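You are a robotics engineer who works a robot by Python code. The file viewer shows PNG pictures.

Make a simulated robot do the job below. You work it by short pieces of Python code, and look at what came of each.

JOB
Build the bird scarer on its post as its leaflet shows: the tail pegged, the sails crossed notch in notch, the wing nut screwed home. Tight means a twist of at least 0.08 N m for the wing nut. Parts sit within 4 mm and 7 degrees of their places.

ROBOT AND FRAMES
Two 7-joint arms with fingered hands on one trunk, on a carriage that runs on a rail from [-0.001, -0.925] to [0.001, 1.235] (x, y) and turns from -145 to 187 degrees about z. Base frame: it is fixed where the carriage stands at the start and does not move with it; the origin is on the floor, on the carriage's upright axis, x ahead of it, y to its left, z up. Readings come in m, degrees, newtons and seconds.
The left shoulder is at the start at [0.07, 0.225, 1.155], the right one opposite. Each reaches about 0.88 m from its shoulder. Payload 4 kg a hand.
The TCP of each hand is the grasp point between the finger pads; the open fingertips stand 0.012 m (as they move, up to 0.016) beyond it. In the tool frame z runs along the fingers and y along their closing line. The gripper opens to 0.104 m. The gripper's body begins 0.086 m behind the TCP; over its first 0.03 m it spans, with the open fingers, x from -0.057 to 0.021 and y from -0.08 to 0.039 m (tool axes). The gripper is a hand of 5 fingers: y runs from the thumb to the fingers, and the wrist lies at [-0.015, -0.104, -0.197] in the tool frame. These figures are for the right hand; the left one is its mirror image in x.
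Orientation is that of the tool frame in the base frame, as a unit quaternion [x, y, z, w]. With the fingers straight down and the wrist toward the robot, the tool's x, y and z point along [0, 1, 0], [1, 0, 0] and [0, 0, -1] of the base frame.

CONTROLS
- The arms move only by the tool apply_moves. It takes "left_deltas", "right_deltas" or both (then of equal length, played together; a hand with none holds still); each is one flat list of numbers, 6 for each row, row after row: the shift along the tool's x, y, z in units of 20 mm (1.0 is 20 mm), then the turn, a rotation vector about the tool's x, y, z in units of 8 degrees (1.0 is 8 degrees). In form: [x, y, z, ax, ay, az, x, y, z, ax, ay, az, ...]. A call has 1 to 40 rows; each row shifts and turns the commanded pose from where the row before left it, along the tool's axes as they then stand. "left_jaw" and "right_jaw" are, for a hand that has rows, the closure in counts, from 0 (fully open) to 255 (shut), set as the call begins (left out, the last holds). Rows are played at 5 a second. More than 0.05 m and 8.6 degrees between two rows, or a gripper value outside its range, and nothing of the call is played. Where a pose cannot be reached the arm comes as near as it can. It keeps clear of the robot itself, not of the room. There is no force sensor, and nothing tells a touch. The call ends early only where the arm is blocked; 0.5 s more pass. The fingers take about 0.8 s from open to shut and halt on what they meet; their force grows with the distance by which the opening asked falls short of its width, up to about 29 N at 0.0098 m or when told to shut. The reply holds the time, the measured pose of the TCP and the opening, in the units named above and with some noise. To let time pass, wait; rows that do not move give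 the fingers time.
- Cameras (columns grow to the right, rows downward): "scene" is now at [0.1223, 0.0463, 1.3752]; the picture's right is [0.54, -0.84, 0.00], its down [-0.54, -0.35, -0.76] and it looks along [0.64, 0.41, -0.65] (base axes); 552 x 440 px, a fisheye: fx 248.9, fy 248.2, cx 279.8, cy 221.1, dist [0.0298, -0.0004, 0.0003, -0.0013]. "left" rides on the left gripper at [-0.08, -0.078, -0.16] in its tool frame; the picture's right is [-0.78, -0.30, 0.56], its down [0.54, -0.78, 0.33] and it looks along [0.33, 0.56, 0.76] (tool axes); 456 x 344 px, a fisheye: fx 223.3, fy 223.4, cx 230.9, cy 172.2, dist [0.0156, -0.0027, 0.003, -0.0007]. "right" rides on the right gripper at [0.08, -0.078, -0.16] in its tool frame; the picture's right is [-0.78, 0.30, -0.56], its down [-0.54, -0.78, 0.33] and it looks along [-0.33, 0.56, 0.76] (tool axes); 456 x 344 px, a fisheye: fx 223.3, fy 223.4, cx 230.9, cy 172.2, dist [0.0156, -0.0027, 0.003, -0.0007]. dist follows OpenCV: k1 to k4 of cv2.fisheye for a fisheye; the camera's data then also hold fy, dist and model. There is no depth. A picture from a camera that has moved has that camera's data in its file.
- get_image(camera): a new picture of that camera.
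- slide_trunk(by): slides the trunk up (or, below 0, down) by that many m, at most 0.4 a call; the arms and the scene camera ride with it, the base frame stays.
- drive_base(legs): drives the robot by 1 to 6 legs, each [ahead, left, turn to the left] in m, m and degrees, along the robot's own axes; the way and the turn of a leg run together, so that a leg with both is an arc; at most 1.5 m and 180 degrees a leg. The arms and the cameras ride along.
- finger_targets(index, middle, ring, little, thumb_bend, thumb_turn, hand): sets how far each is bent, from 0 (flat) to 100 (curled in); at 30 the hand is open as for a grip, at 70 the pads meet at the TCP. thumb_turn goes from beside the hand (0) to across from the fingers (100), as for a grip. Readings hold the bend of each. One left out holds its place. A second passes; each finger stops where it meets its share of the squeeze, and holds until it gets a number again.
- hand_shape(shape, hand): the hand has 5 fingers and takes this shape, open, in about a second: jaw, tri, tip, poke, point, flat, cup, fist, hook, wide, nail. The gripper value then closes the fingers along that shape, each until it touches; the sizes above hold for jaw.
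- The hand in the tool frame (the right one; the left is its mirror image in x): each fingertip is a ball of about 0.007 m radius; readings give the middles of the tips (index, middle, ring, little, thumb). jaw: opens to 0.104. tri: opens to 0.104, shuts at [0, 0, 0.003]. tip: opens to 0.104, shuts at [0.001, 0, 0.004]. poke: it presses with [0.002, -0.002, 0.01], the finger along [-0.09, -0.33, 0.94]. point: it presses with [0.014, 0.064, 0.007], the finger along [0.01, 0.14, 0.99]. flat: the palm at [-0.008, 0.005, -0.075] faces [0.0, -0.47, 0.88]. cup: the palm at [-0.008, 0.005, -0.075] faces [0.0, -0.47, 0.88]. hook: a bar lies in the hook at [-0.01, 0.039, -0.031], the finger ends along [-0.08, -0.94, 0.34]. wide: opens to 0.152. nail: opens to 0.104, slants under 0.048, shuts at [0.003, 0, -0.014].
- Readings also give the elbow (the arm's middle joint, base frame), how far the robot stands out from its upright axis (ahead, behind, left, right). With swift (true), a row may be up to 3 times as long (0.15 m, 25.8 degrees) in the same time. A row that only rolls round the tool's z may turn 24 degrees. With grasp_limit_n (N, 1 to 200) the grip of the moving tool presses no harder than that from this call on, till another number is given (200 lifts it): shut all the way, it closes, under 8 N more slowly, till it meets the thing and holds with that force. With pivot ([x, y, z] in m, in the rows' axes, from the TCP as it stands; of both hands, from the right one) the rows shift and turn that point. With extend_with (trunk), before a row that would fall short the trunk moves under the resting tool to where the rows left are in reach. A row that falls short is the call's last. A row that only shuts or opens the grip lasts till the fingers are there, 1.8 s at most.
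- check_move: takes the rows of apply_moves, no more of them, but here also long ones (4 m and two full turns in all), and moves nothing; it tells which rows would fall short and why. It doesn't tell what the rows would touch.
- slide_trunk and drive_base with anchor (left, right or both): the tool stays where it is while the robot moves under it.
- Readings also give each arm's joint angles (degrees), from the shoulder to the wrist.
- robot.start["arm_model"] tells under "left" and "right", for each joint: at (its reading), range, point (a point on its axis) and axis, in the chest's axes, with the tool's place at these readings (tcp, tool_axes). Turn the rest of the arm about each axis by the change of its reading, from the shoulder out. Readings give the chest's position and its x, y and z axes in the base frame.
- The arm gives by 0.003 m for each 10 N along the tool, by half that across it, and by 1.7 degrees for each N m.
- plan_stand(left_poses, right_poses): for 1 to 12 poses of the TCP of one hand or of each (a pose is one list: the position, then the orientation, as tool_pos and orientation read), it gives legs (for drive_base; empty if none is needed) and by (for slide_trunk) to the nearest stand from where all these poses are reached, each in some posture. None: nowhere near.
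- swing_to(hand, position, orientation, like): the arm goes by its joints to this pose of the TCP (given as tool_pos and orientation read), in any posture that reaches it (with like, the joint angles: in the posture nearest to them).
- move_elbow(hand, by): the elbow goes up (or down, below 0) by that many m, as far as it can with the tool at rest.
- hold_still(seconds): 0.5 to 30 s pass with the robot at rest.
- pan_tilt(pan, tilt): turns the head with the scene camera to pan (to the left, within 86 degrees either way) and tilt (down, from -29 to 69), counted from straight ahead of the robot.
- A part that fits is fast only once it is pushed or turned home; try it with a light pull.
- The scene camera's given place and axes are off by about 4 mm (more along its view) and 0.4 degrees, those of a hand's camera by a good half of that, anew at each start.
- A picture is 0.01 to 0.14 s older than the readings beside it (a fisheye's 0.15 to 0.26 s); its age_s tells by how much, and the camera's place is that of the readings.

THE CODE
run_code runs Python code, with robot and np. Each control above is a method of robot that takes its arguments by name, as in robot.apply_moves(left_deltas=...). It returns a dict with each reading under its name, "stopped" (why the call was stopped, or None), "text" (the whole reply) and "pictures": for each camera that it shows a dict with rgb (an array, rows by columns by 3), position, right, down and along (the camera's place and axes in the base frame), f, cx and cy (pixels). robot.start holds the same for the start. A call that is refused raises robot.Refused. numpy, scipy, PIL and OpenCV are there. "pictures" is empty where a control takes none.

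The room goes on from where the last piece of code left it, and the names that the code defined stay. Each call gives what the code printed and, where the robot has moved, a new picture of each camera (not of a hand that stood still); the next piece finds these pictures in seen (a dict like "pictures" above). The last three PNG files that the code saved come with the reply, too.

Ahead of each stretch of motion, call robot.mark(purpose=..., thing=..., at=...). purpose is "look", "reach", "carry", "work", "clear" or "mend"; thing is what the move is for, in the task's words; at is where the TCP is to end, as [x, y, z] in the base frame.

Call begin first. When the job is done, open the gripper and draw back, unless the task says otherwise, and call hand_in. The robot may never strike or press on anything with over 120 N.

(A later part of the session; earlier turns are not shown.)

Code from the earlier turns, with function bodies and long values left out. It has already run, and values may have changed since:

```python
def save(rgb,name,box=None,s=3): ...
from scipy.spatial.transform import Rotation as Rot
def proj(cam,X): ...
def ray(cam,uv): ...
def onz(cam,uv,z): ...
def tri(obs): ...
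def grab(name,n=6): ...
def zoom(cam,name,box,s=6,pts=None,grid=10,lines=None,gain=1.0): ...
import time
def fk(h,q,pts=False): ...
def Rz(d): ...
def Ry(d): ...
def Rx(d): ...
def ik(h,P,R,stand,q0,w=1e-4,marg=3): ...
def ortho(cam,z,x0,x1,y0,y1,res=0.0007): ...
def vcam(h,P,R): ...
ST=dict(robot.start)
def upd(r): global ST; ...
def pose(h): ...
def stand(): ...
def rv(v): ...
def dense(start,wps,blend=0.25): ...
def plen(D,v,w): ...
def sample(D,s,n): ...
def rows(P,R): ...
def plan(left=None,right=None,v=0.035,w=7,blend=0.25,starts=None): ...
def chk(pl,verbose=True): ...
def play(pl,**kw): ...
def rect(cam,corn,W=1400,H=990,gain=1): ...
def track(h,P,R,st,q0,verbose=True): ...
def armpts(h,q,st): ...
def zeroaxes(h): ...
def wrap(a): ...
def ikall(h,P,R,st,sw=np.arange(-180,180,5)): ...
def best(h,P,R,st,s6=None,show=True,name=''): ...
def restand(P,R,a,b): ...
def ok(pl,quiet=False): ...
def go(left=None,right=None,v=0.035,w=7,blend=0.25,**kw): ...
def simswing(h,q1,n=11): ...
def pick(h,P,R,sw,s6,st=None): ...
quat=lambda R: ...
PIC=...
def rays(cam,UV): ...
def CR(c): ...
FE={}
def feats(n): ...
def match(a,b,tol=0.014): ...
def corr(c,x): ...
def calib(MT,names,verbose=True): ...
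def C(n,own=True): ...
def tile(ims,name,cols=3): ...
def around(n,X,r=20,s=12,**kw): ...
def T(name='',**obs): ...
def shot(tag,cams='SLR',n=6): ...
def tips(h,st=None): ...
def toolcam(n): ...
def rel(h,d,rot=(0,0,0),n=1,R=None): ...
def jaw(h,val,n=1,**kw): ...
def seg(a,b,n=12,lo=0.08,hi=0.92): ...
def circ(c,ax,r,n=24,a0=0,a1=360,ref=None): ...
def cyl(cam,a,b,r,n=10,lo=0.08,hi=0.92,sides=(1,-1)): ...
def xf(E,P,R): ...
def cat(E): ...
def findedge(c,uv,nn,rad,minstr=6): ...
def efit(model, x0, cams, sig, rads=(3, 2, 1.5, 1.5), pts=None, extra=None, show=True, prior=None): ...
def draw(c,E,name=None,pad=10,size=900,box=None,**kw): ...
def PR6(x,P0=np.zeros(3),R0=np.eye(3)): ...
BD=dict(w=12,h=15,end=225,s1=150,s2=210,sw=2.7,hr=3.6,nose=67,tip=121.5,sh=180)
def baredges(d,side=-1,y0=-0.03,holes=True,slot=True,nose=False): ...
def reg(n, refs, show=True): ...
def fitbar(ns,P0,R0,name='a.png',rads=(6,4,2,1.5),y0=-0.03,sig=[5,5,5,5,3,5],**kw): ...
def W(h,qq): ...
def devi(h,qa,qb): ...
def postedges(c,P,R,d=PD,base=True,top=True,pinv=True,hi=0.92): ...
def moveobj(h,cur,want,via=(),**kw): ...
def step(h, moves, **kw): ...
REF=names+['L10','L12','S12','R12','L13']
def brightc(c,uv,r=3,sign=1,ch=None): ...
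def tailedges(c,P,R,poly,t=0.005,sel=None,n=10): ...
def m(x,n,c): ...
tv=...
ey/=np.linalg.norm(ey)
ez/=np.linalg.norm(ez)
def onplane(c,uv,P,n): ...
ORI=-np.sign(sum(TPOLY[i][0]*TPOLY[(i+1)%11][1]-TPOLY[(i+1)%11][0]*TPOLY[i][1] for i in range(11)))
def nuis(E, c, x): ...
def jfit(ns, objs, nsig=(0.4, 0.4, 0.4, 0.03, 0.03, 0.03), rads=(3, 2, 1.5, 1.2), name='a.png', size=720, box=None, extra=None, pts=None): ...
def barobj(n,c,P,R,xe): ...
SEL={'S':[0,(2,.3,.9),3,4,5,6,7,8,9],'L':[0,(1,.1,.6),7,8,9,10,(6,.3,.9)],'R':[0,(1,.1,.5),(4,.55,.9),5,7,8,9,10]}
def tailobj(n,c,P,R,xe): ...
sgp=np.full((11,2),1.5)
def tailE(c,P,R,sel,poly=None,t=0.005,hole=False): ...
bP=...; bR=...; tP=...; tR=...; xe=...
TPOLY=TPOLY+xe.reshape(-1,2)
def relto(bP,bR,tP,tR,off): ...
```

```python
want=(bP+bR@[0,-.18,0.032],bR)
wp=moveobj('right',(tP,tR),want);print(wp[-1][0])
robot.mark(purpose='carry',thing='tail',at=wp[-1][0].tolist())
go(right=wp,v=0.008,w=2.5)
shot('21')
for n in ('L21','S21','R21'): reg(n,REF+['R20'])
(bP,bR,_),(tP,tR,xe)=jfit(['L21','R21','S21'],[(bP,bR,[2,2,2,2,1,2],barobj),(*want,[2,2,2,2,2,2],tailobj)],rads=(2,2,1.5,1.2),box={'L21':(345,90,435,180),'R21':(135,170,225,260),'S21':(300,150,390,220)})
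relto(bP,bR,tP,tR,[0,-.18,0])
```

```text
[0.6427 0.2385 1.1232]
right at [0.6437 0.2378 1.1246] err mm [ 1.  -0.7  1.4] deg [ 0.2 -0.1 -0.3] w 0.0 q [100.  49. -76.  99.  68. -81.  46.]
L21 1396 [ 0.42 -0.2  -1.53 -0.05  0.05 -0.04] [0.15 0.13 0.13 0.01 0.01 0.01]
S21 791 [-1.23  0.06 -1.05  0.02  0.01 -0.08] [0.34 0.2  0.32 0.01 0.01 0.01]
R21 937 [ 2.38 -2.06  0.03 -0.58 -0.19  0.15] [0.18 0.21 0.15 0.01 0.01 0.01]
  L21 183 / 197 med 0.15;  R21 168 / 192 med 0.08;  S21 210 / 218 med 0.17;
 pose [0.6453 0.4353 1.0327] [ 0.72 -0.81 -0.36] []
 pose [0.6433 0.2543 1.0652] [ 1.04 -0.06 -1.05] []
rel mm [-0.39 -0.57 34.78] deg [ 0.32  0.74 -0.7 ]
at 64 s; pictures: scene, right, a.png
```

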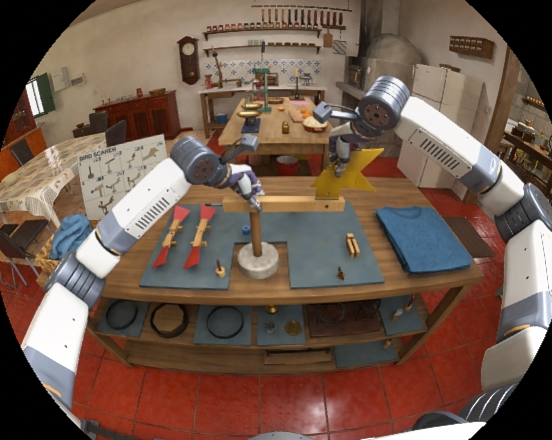

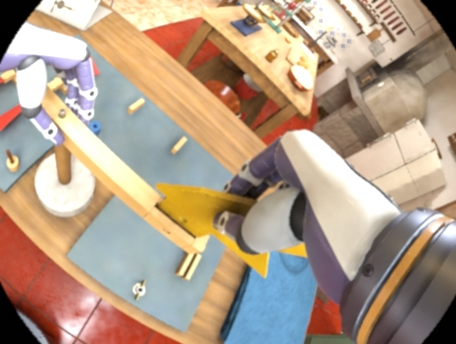

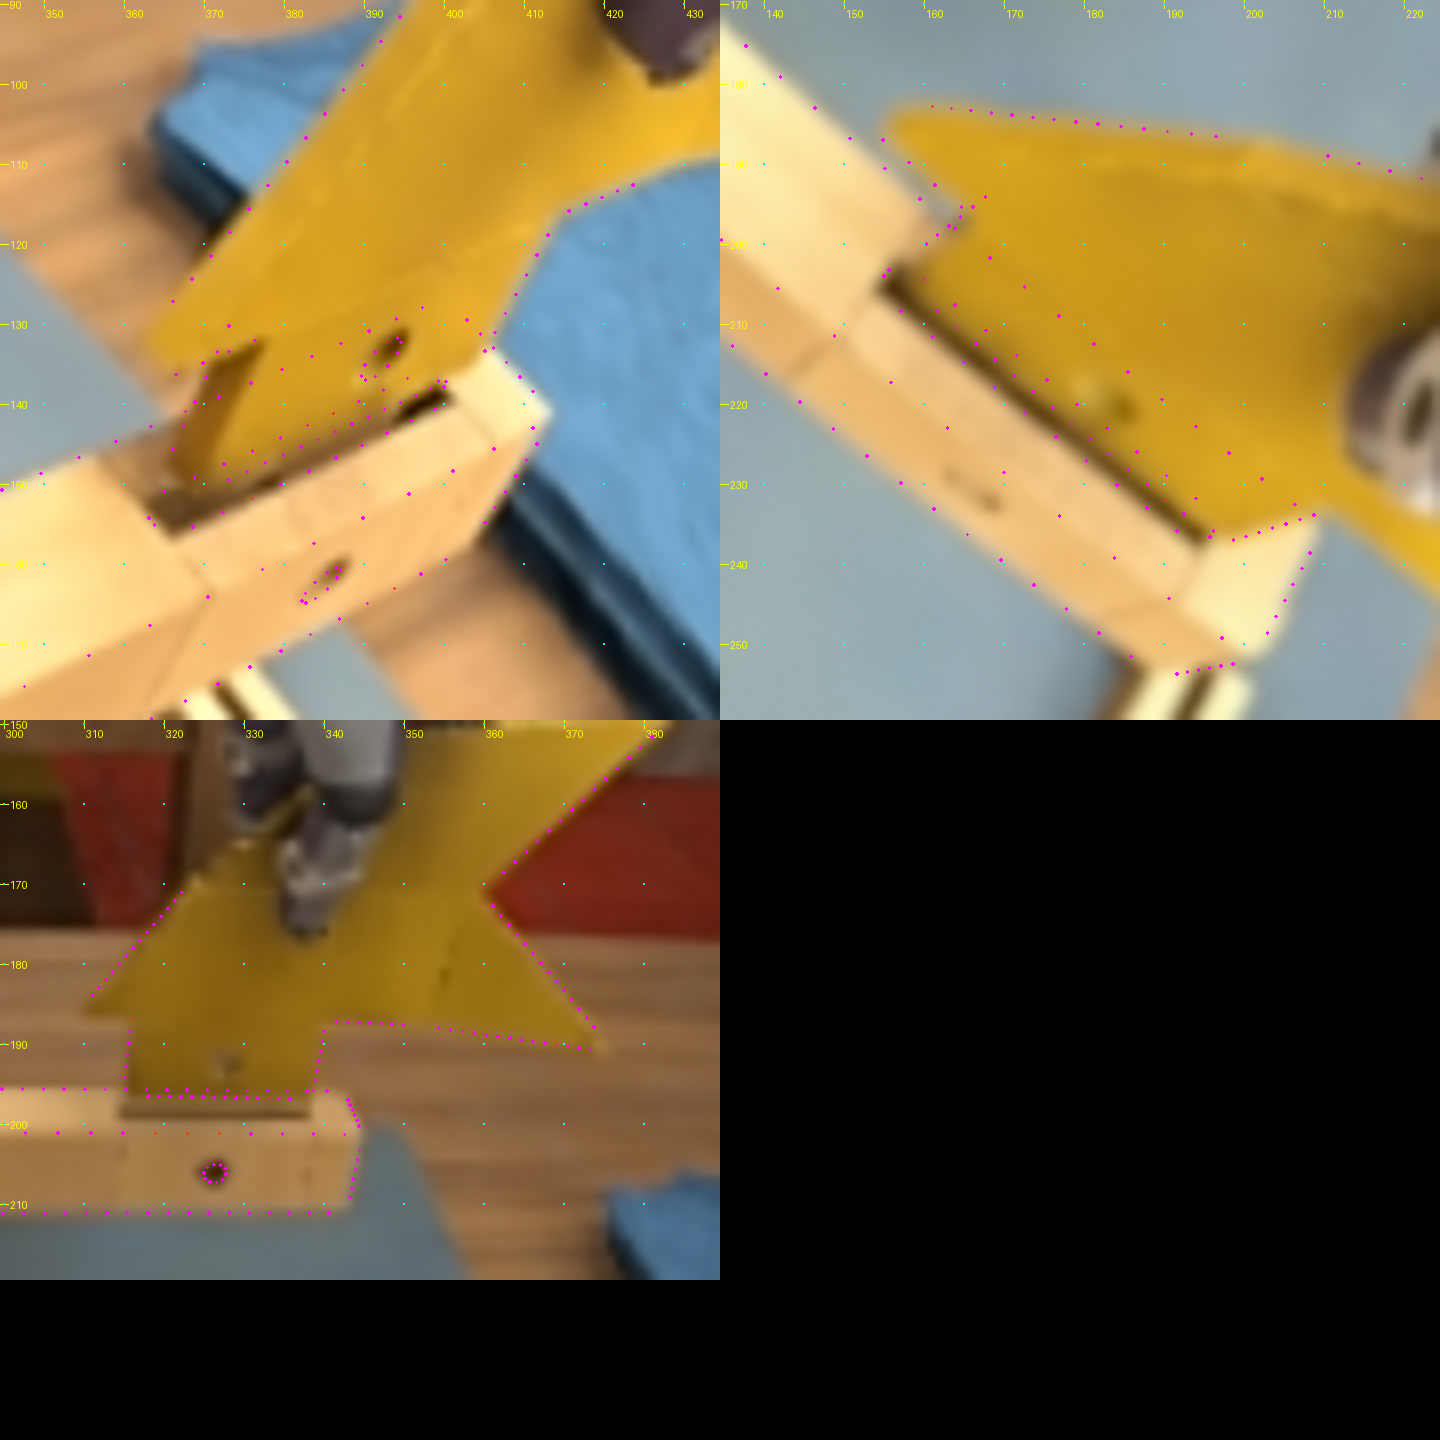

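```python
reg('R21',REF)
(bP,bR,_),(tP,tR,xe)=jfit(['L21','R21','S21'],[(bP,bR,[2,2,2,2,1,2],barobj),(tP,tR,[2,2,2,2,2,2],tailobj)],rads=(2,1.5,1.2),name=None)
relto(bP,bR,tP,tR,[0,-.18,0])
want=(bP+bR@[0,-.18,0.016],bR)
wp=moveobj('right',(tP,tR),want,via=[(bP+bR@[0,-.18,0.031],bR)])
robot.mark(purpose='carry',thing='tail into the slot',at=wp[-1][0].tolist())
go(right=wp,v=0.004,w=1,blend=0)
shot('22')
for n in ('L22','S22','R22'): reg(n,REF)
SEL={'S':[0,(2,.3,.9),3,4,5,6,(7,.1,.4),(9,.6,.9)],'L':[0,(1,.1,.6),(7,.1,.4),(9,.6,.9),10,(6,.3,.9)],'R':[0,(1,.1,.5),(4,.55,.9),5,(7,.1,.4),10]}
def tailobj(n,c,P,R,xe): return tailE(c,P,R,SEL[n[0]])
(bP,bR,_),(tP,tR,xe)=jfit(['L22','R22','S22'],[(bP,bR,[2,2,2,2,1,2],barobj),(*want,[2,2,3,2,2,2],tailobj)],rads=(3,2,1.5,1.2),box={'L22':(345,90,435,180),'R22':(135,170,225,260),'S22':(300,150,390,220)})
relto(bP,bR,tP,tR,[0,-.18,0])
```

```text
R21 716 [ 2.31 -1.74  1.2  -0.53 -0.21  0.16] [0.22 0.22 0.24 0.02 0.01 0.01]
  L21 182 / 197 med 0.16;  R21 169 / 192 med 0.09;  S21 210 / 218 med 0.18;
 pose [0.6455 0.4352 1.0324] [ 0.74 -0.81 -0.35] []
 pose [0.6436 0.2542 1.0648] [ 1.08 -0.06 -1.03] []
rel mm [-0.35 -0.54 34.7 ] deg [ 0.34  0.74 -0.7 ]
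right at [0.6433 0.2392 1.1128] err mm [-0.4  0.3  6.8] deg [ 0.2 -0.6  0. ] w 0.0 q [ 98.  50. -76. 101.  66. -79.  47.]
L22 1397 [-0.37  0.07 -0.72 -0.03 -0.05  0.03] [0.16 0.12 0.12 0.01 0.01 0.01]
S22 795 [-0.91  0.18  0.33  0.02  0.01 -0.07] [0.35 0.2  0.32 0.01 0.01 0.01]
R22 692 [-0.92 -2.54  1.41 -0.09 -0.05 -0.13] [0.23 0.23 0.23 0.02 0.01 0.01]
  L22 152 / 168 med 0.16;  R22 149 / 169 med 0.17;  S22 187 / 199 med 0.18;
 pose [0.6454 0.4348 1.033 ] [ 2.16 -0.67 -0.08] []
 pose [0.645  0.2575 1.0538] [ 3.36 -1.99  1.32] []
rel mm [ 0.02  3.62 27.54] deg [ 1.23 -1.25  1.46]
at 65 s; pictures: scene, right, a.png
```

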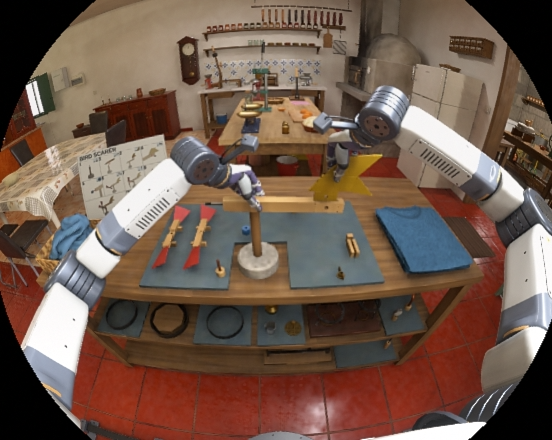

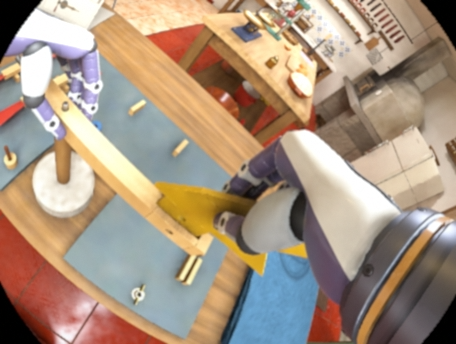

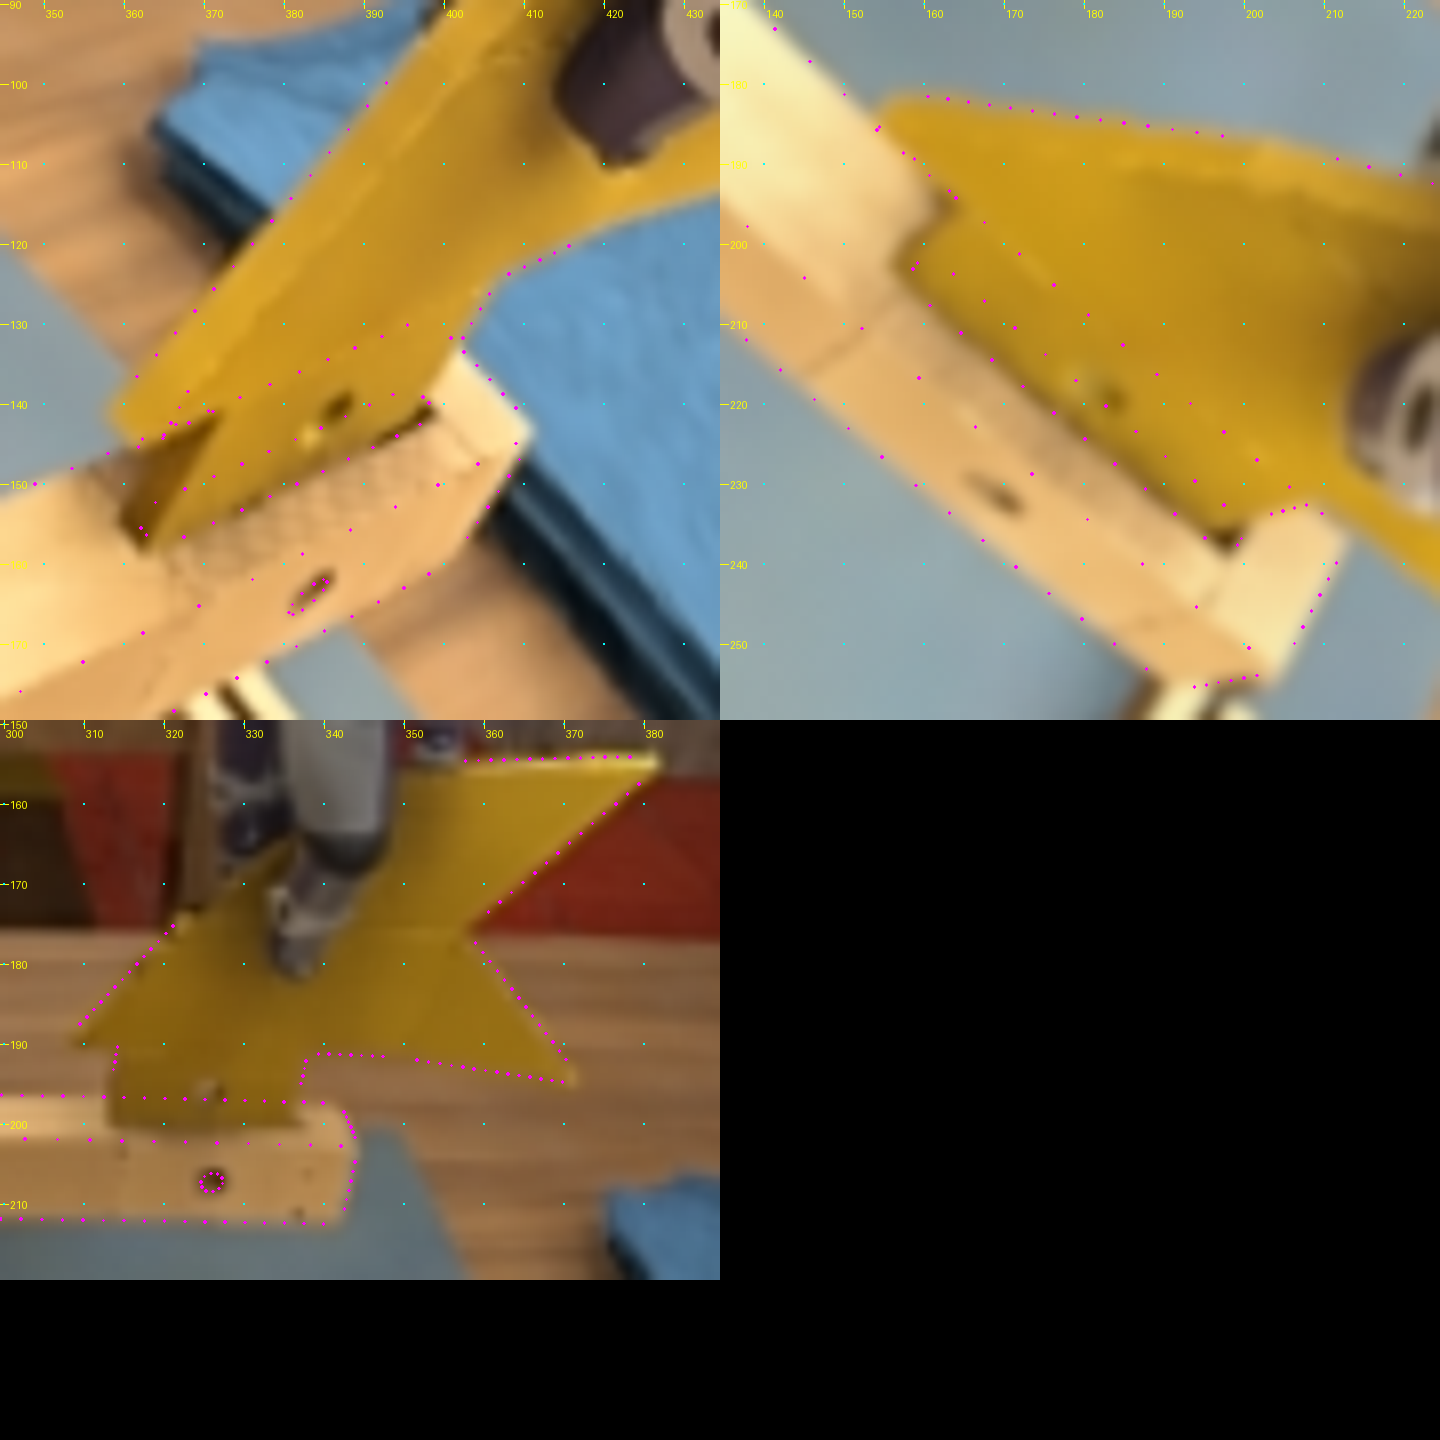

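```python
robot.mark(purpose='mend',thing='tail into the slot',at=(pose('right')[0]+[0,-.002,.008]).tolist())
step('right',[([0,0,11],[0,0,0],3),([0,-2,3],[0,0,0],2)])
c1=robot.get_image(camera='right')['pictures']['right'];time.sleep(1.0);c2=robot.get_image(camera='right')['pictures']['right']
print(c1['position'],c2['position'],c1['age_s'],c2['age_s'],np.abs(c1['rgb'].astype(float)-c2['rgb']).mean())
shot('23')
for n in ('L23','S23','R23'): reg(n,REF)
SEL={'S':[0,(2,.3,.9),3,4,5,6,7,8,9],'L':[0,(1,.1,.6),7,8,9,10,(6,.3,.9)],'R':[0,(1,.1,.5),(4,.55,.9),5,7,8,9,10]}
(bP,bR,_),(tP,tR,xe)=jfit(['L23','R23','S23'],[(bP,Rx(-1.3)@bR,[2,2,2,2,1,2],barobj),(tP+[0,-.002,.008],tR,[2,2,3,2,2,2],tailobj)],rads=(4,3,2,1.5,1.2),box={'L23':(345,90,435,180),'R23':(135,170,225,260),'S23':(300,150,390,220)})
relto(bP,bR,tP,tR,[0,-.18,0])
```

```text
right moved mm [ 0.2 -1.1  6.2] at [0.6435 0.2381 1.119 ] w 0.0 t 66.8
[0.5338 0.301  1.2669] [0.5338 0.301  1.2669] 0.232 0.232 1.1706042601659186
L23 1365 [-0.22  0.02 -0.8  -0.06 -0.09  0.02] [0.16 0.14 0.13 0.01 0.01 0.01]
S23 1086 [-0.16  2.31  1.23  0.01 -0.   -0.07] [0.32 0.17 0.28 0.01 0.01 0.01]
R23 683 [-1.95 -1.01  1.59  0.   -0.12  0.03] [0.25 0.26 0.27 0.02 0.01 0.01]
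  L23 167 / 187 med 0.14;  R23 157 / 192 med 0.14;  S23 206 / 218 med 0.18;
 pose [0.6451 0.4349 1.0335] [ 1.46 -0.99 -0.23] []
 pose [0.6442 0.2546 1.0577] [ 1.19 -1.91  0.82] []
rel mm [ 0.29  0.28 28.73] deg [-0.25 -0.89  1.07]
at 67 s; pictures: scene, right, a.png
```

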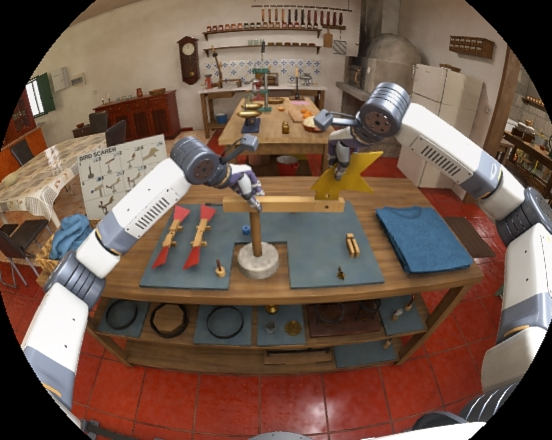

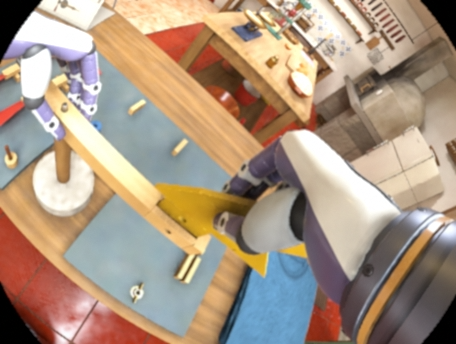

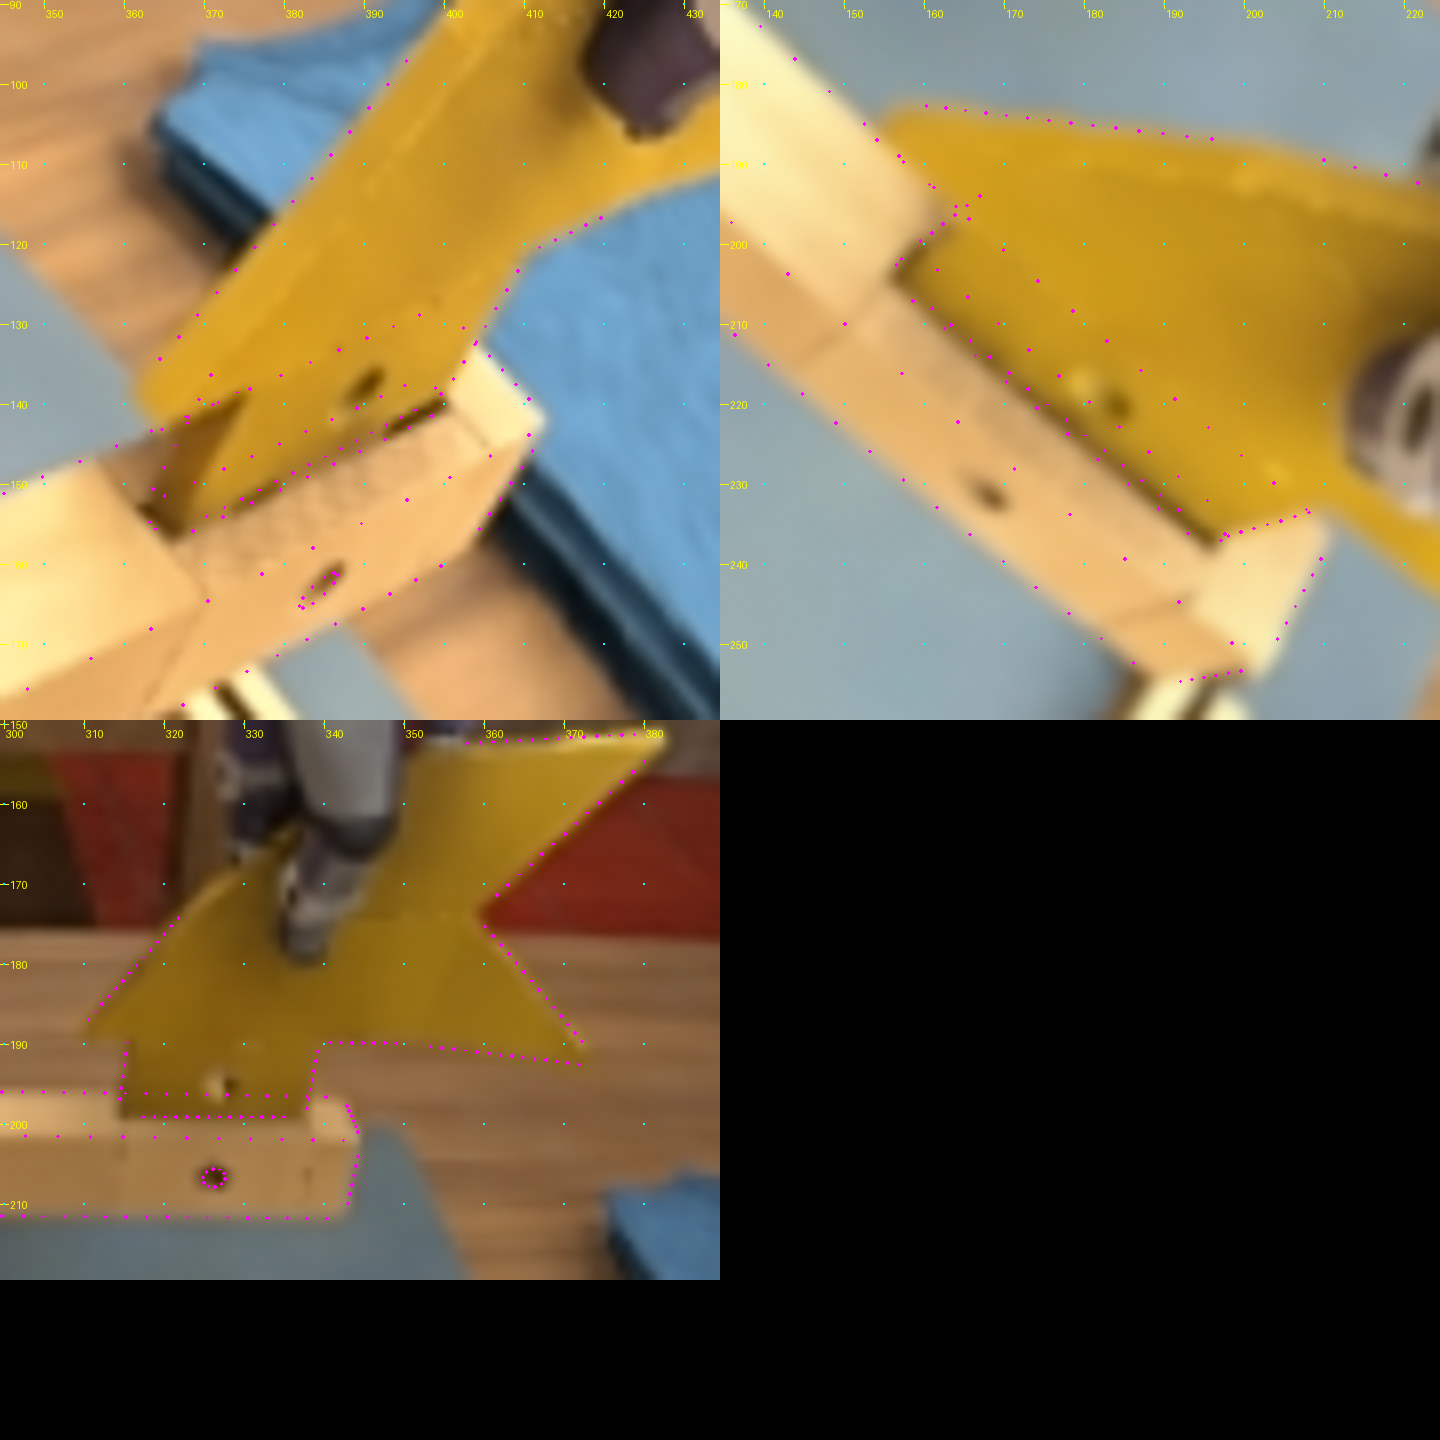

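```python
def shot(tag,cams='SLR',n=4,wait=0.5,register=True):
    if wait: upd(robot.hold_still(seconds=wait))
    for k in cams:
        PIC[k+tag]=grab({'S':'scene','L':'left','R':'right'}[k],n);PIC[k+tag]['st']={a:b for a,b in ST.items() if a not in('pictures','text')}
        FE.pop(k+tag,None)
        if register: reg(k+tag,REF)
shot('24');print(pose('right')[0])
BOX=lambda t:{'L'+t:(345,90,435,180),'R'+t:(135,170,225,260),'S'+t:(300,150,390,220)}
(bP,bR,_),(tP,tR,xe)=jfit(['L24','R24','S24'],[(bP,bR,[2,2,2,2,1,2],barobj),(tP,tR,[2,2,3,2,2,2],tailobj)],rads=(3,2,1.5,1.2),box=BOX('24'))
relto(bP,bR,tP,tR,[0,-.18,0])
```

```text
S24 1071 [-1.44  0.19  0.34  0.04  0.02 -0.09] [0.3  0.17 0.27 0.01 0.01 0.01]
L24 1324 [ 1.32  1.26 -0.66 -0.01 -0.04 -0.04] [0.16 0.14 0.13 0.01 0.01 0.01]
R24 687 [-1.33 -1.33  0.9   0.06 -0.09  0.03] [0.26 0.26 0.27 0.02 0.01 0.01]
[0.6435 0.2379 1.1187]
  L24 166 / 187 med 0.13;  R24 157 / 192 med 0.15;  S24 205 / 218 med 0.17;
 pose [0.6455 0.4353 1.0333] [ 1.38 -0.85 -0.23] []
 pose [0.6447 0.2543 1.0581] [ 1.07 -1.96  0.77] []
rel mm [ 0.28 -0.34 29.1 ] deg [-0.28 -1.09  1.02]
at 67 s; pictures: scene, a.png
```

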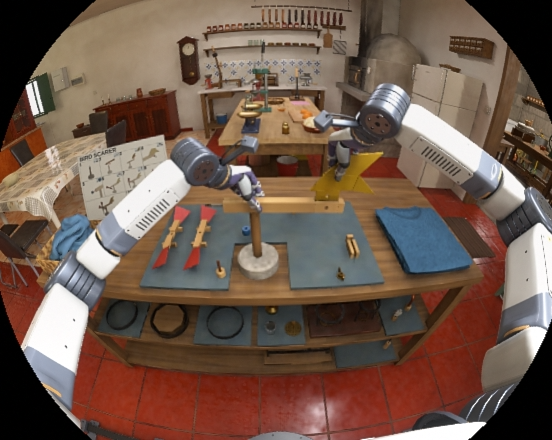

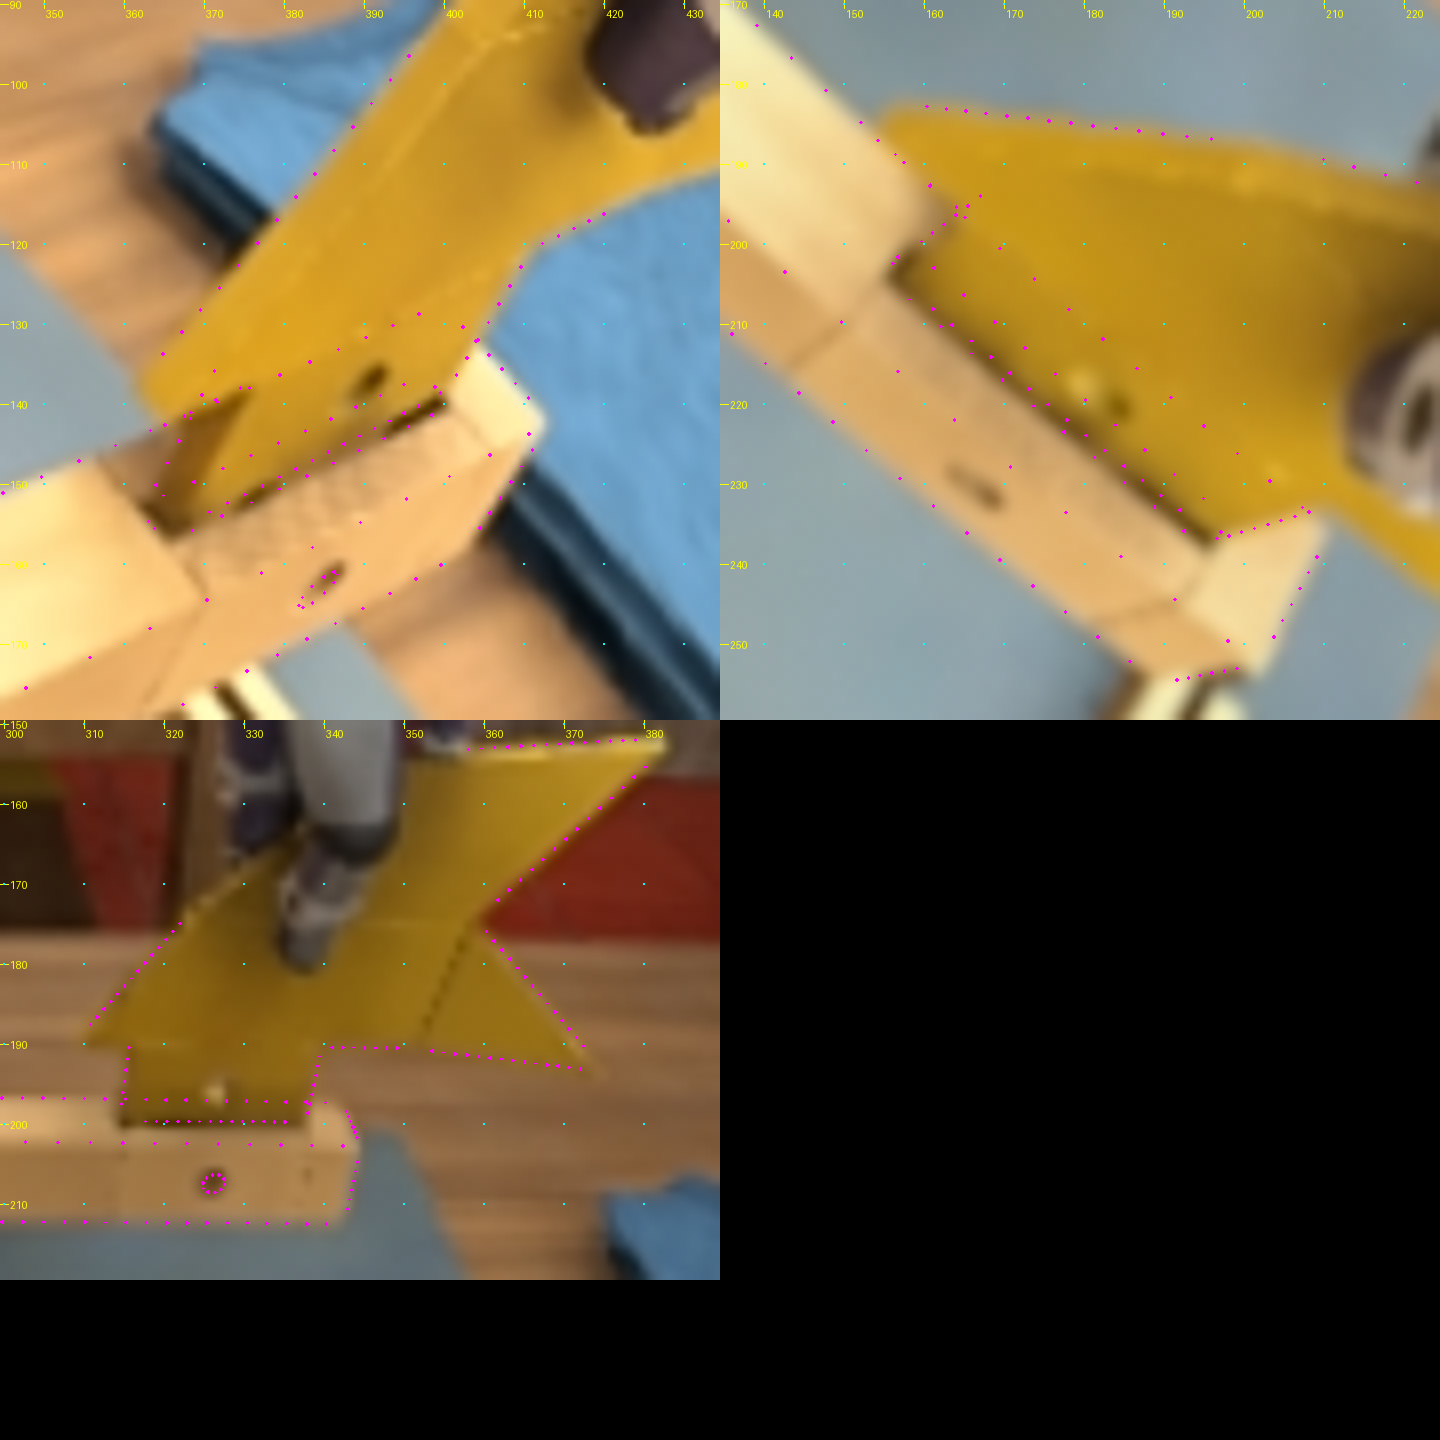

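```python
want=(bP+bR@[0,-.1801,0.0225],bR)
wp=moveobj('right',(tP,tR),want,via=[(bP+bR@[0,-.1801,0.029],bR)])
robot.mark(purpose='carry',thing='tail into the slot',at=wp[-1][0].tolist())
go(right=wp,v=0.002,w=0.6,blend=0)
shot('25')
SEL={'S':[0,(2,.3,.9),3,4,5,6,(7,.1,.5),(9,.5,.9)],'L':[0,(1,.1,.6),(7,.1,.5),(9,.5,.9),10,(6,.3,.9)],'R':[0,(1,.1,.5),(4,.55,.9),5,(7,.1,.5),10]}
(bP,bR,_),(tP,tR,xe)=jfit(['L25','R25','S25'],[(bP,bR,[2,2,2,2,1,2],barobj),(*want,[2,2,3,2,2,2],tailobj)],rads=(3,2,1.5,1.2),box=BOX('25'))
relto(bP,bR,tP,tR,[0,-.18,0])
```

```text
right at [0.6438 0.2371 1.1127] err mm [-0.4 -0.9  0.7] deg [ 0.3 -0.2 -0.1] w 0.0 q [ 98.  49. -76. 100.  67. -79.  47.]
S25 1086 [-0.69  0.41 -0.26  0.04 -0.   -0.08] [0.31 0.17 0.28 0.01 0.01 0.01]
L25 1347 [ 1.27  1.23 -0.57  0.   -0.05 -0.05] [0.16 0.14 0.13 0.01 0.01 0.01]
R25 704 [ 0.18 -1.53  0.85  0.01 -0.07  0.01] [0.23 0.23 0.24 0.02 0.01 0.01]
  L25 154 / 168 med 0.15;  R25 147 / 169 med 0.17;  S25 191 / 199 med 0.18;
 pose [0.6453 0.435  1.0333] [ 2.17 -0.89 -0.08] []
 pose [0.6443 0.2565 1.0542] [ 3.53 -1.08 -0.09] []
rel mm [-0.49  2.49 27.62] deg [ 1.37 -0.2   0.  ]
at 69 s; pictures: scene, right, a.png
```

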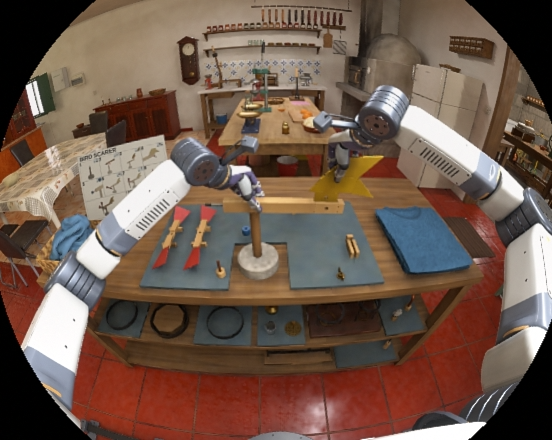

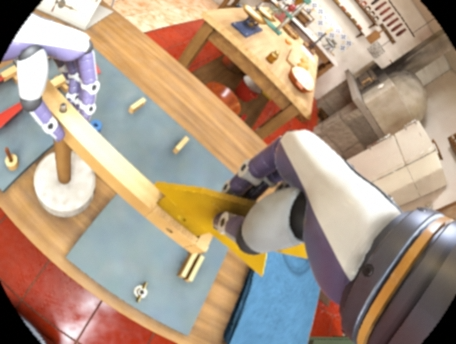

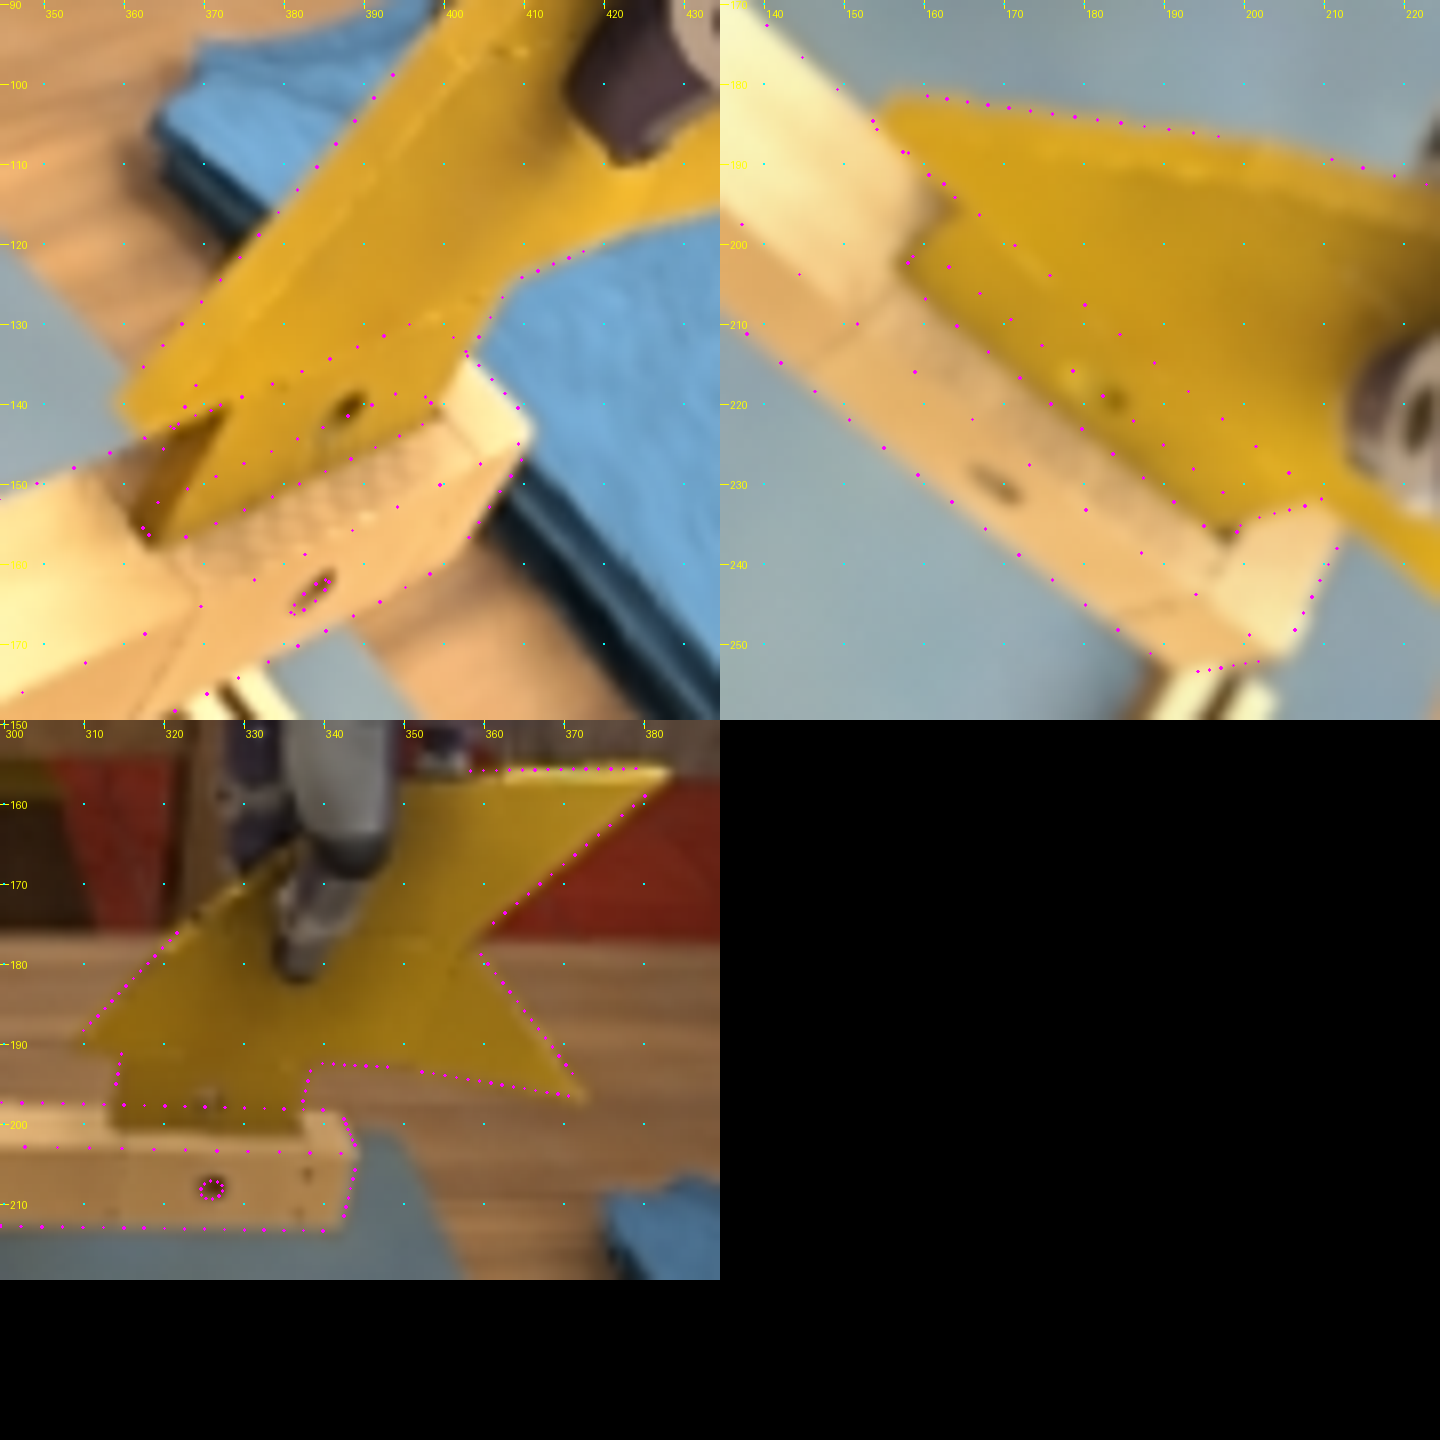

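```python
step('right',[([0.3,-4,1.5],[0,0,0],4)])
shot('26')
(bP,bR,_),(tP,tR,xe)=jfit(['L26','R26','S26'],[(bP,bR,[2,2,2,2,1,2],barobj),(tP+[0,-.002,0],tR,[2,2,3,2,2,2],tailobj)],rads=(3,2,1.5,1.2),box=BOX('26'))
relto(bP,bR,tP,tR,[0,-.18,0])
```

```text
right moved mm [ 0.4 -1.6  0.7] at [0.644  0.2354 1.1132] w 0.0 t 70.5
S26 1074 [-1.19  0.34  0.07  0.04  0.01 -0.07] [0.31 0.17 0.3  0.01 0.01 0.01]
L26 1370 [ 1.43  1.32 -0.78 -0.01 -0.05 -0.04] [0.16 0.14 0.13 0.01 0.01 0.01]
R26 727 [-0.19 -1.4   1.73 -0.02  0.06 -0.09] [0.18 0.23 0.25 0.02 0.01 0.01]
  L26 152 / 168 med 0.17;  R26 144 / 169 med 0.16;  S26 191 / 199 med 0.18;
 pose [0.6455 0.4349 1.033 ] [ 2.04 -0.9  -0.04] []
 pose [0.645  0.2533 1.0531] [ 3.67 -1.06 -0.38] []
rel mm [-0.06 -0.75 26.52] deg [ 1.63 -0.18 -0.33]
at 71 s; pictures: scene, right, a.png
```

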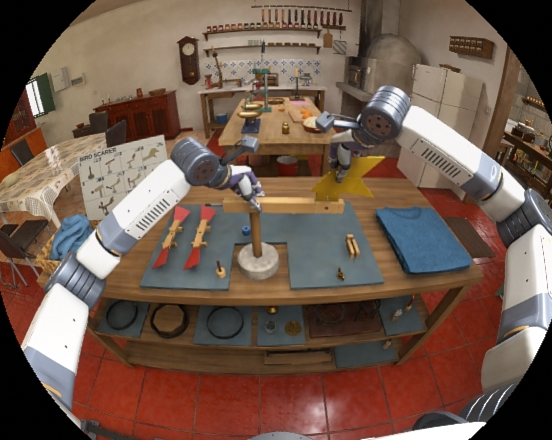

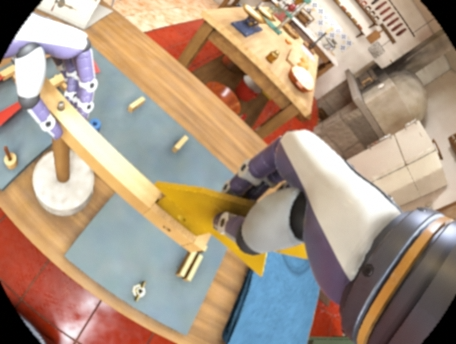

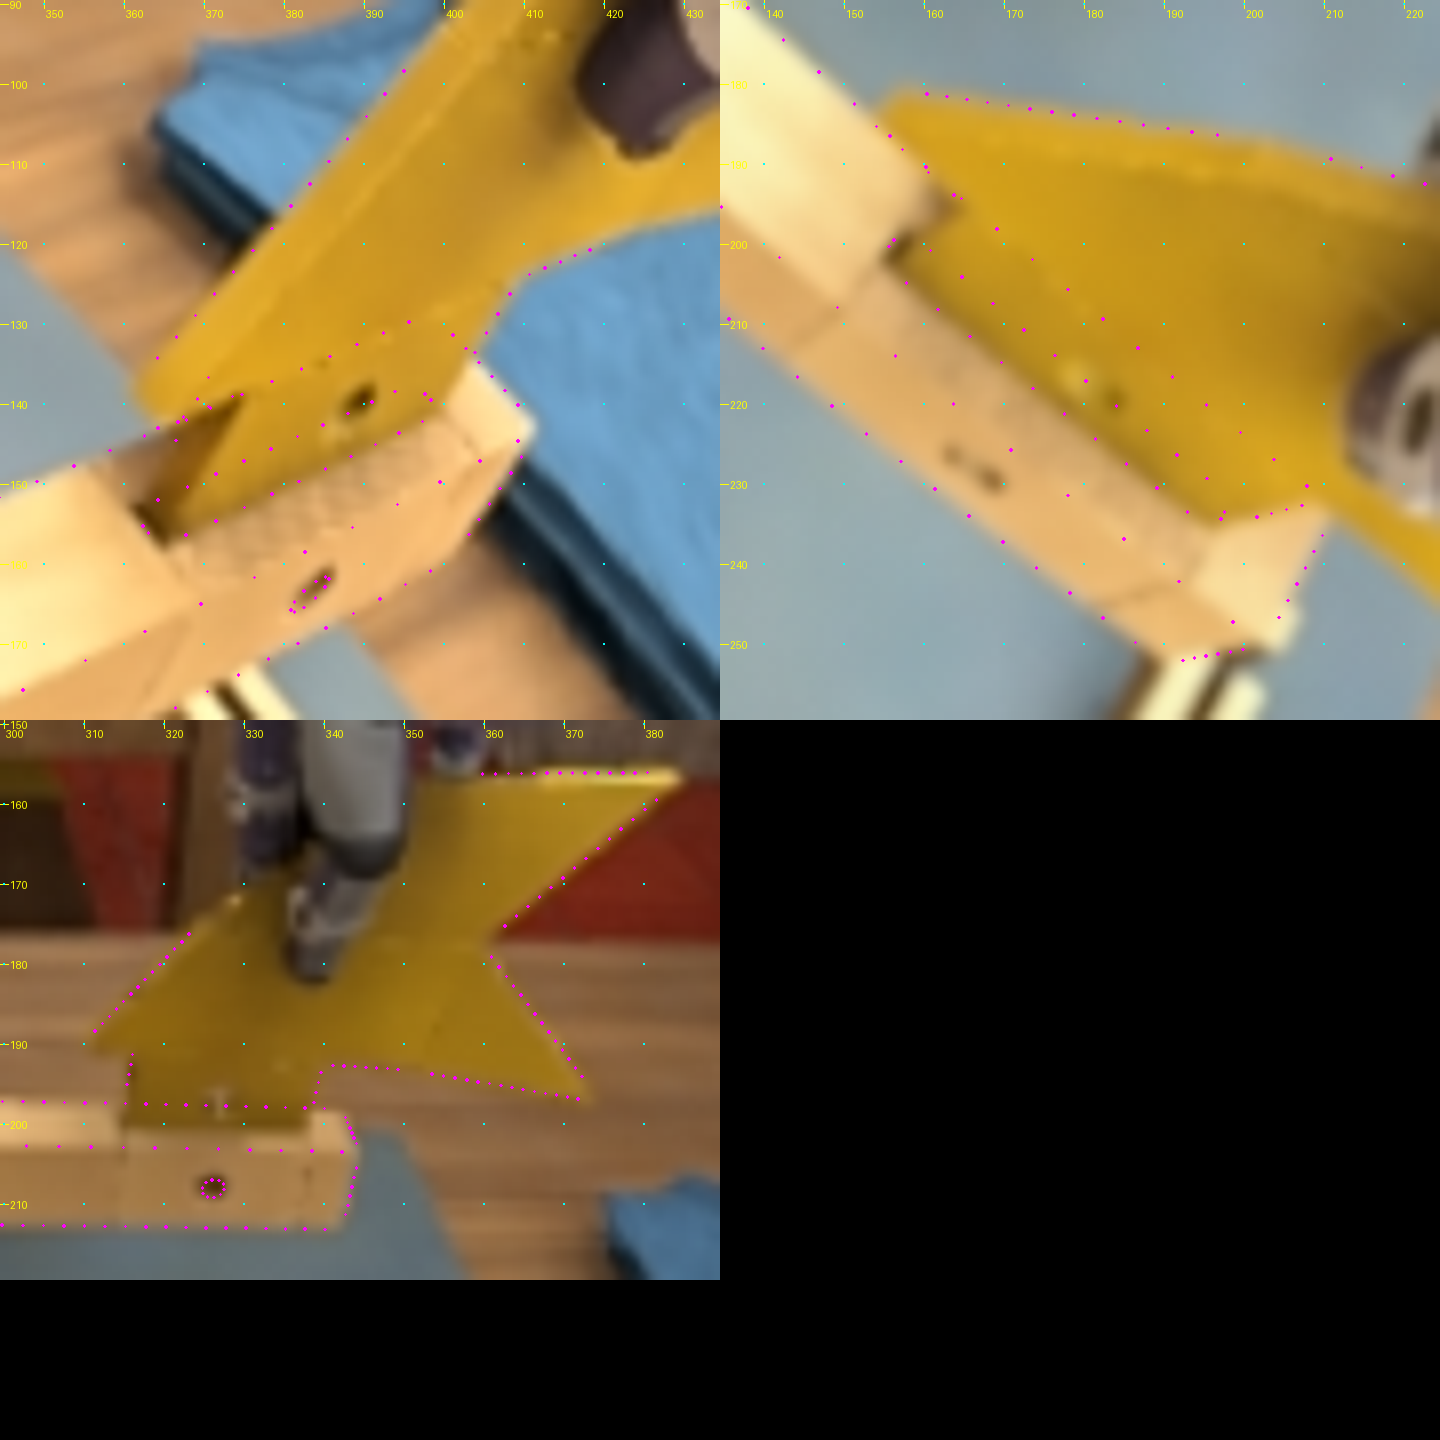

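```python
robot.mark(purpose='work',thing='push the tail into the slot',at=(pose('right')[0]+[0,.003,-.027]).tolist())
step('right',[([0,0,-4],[0,0,0],2),([0,2.2,-6],[-1,0,0],3)])
shot('27')
SEL={'S':[0,(2,.3,.9),3,4,5,6],'L':[0,(1,.1,.6),10,(6,.3,.9)],'R':[0,(1,.1,.5),(4,.55,.9),5,10]}
(bP,bR,_),(tP,tR,xe)=jfit(['L27','R27','S27'],[(bP,bR,[2,2,2,2,1,2],barobj),(tP+[0,0,-0.008],tR,[2,2,5,2,2,2],tailobj)],rads=(4,3,2,1.5,1.2),box=BOX('27'))
relto(bP,bR,tP,tR,[0,-.18,0])
```

```text
right moved mm [-0.6  1.2 -9.2] at [0.6433 0.2366 1.1041] w 0.0 t 72.3
S27 1066 [-0.79  0.4   0.05  0.04 -0.01 -0.07] [0.3  0.17 0.3  0.01 0.01 0.01]
L27 1363 [ 1.23  1.26 -0.66 -0.   -0.05 -0.04] [0.16 0.14 0.13 0.01 0.01 0.01]
R27 586 [ 0.42 -0.9   1.48  0.02 -0.04  0.02] [0.25 0.27 0.26 0.02 0.01 0.01]
  L27 138 / 160 med 0.11;  R27 140 / 165 med 0.09;  S27 184 / 191 med 0.18;
 pose [0.645  0.4347 1.0333] [ 2.11 -0.63 -0.07] []
 pose [0.644  0.2536 1.0443] [ 2.55 -0.88 -0.56] []
rel mm [-0.69 -0.59 17.68] deg [ 0.43 -0.27 -0.47]
at 73 s; pictures: scene, right, a.png
```

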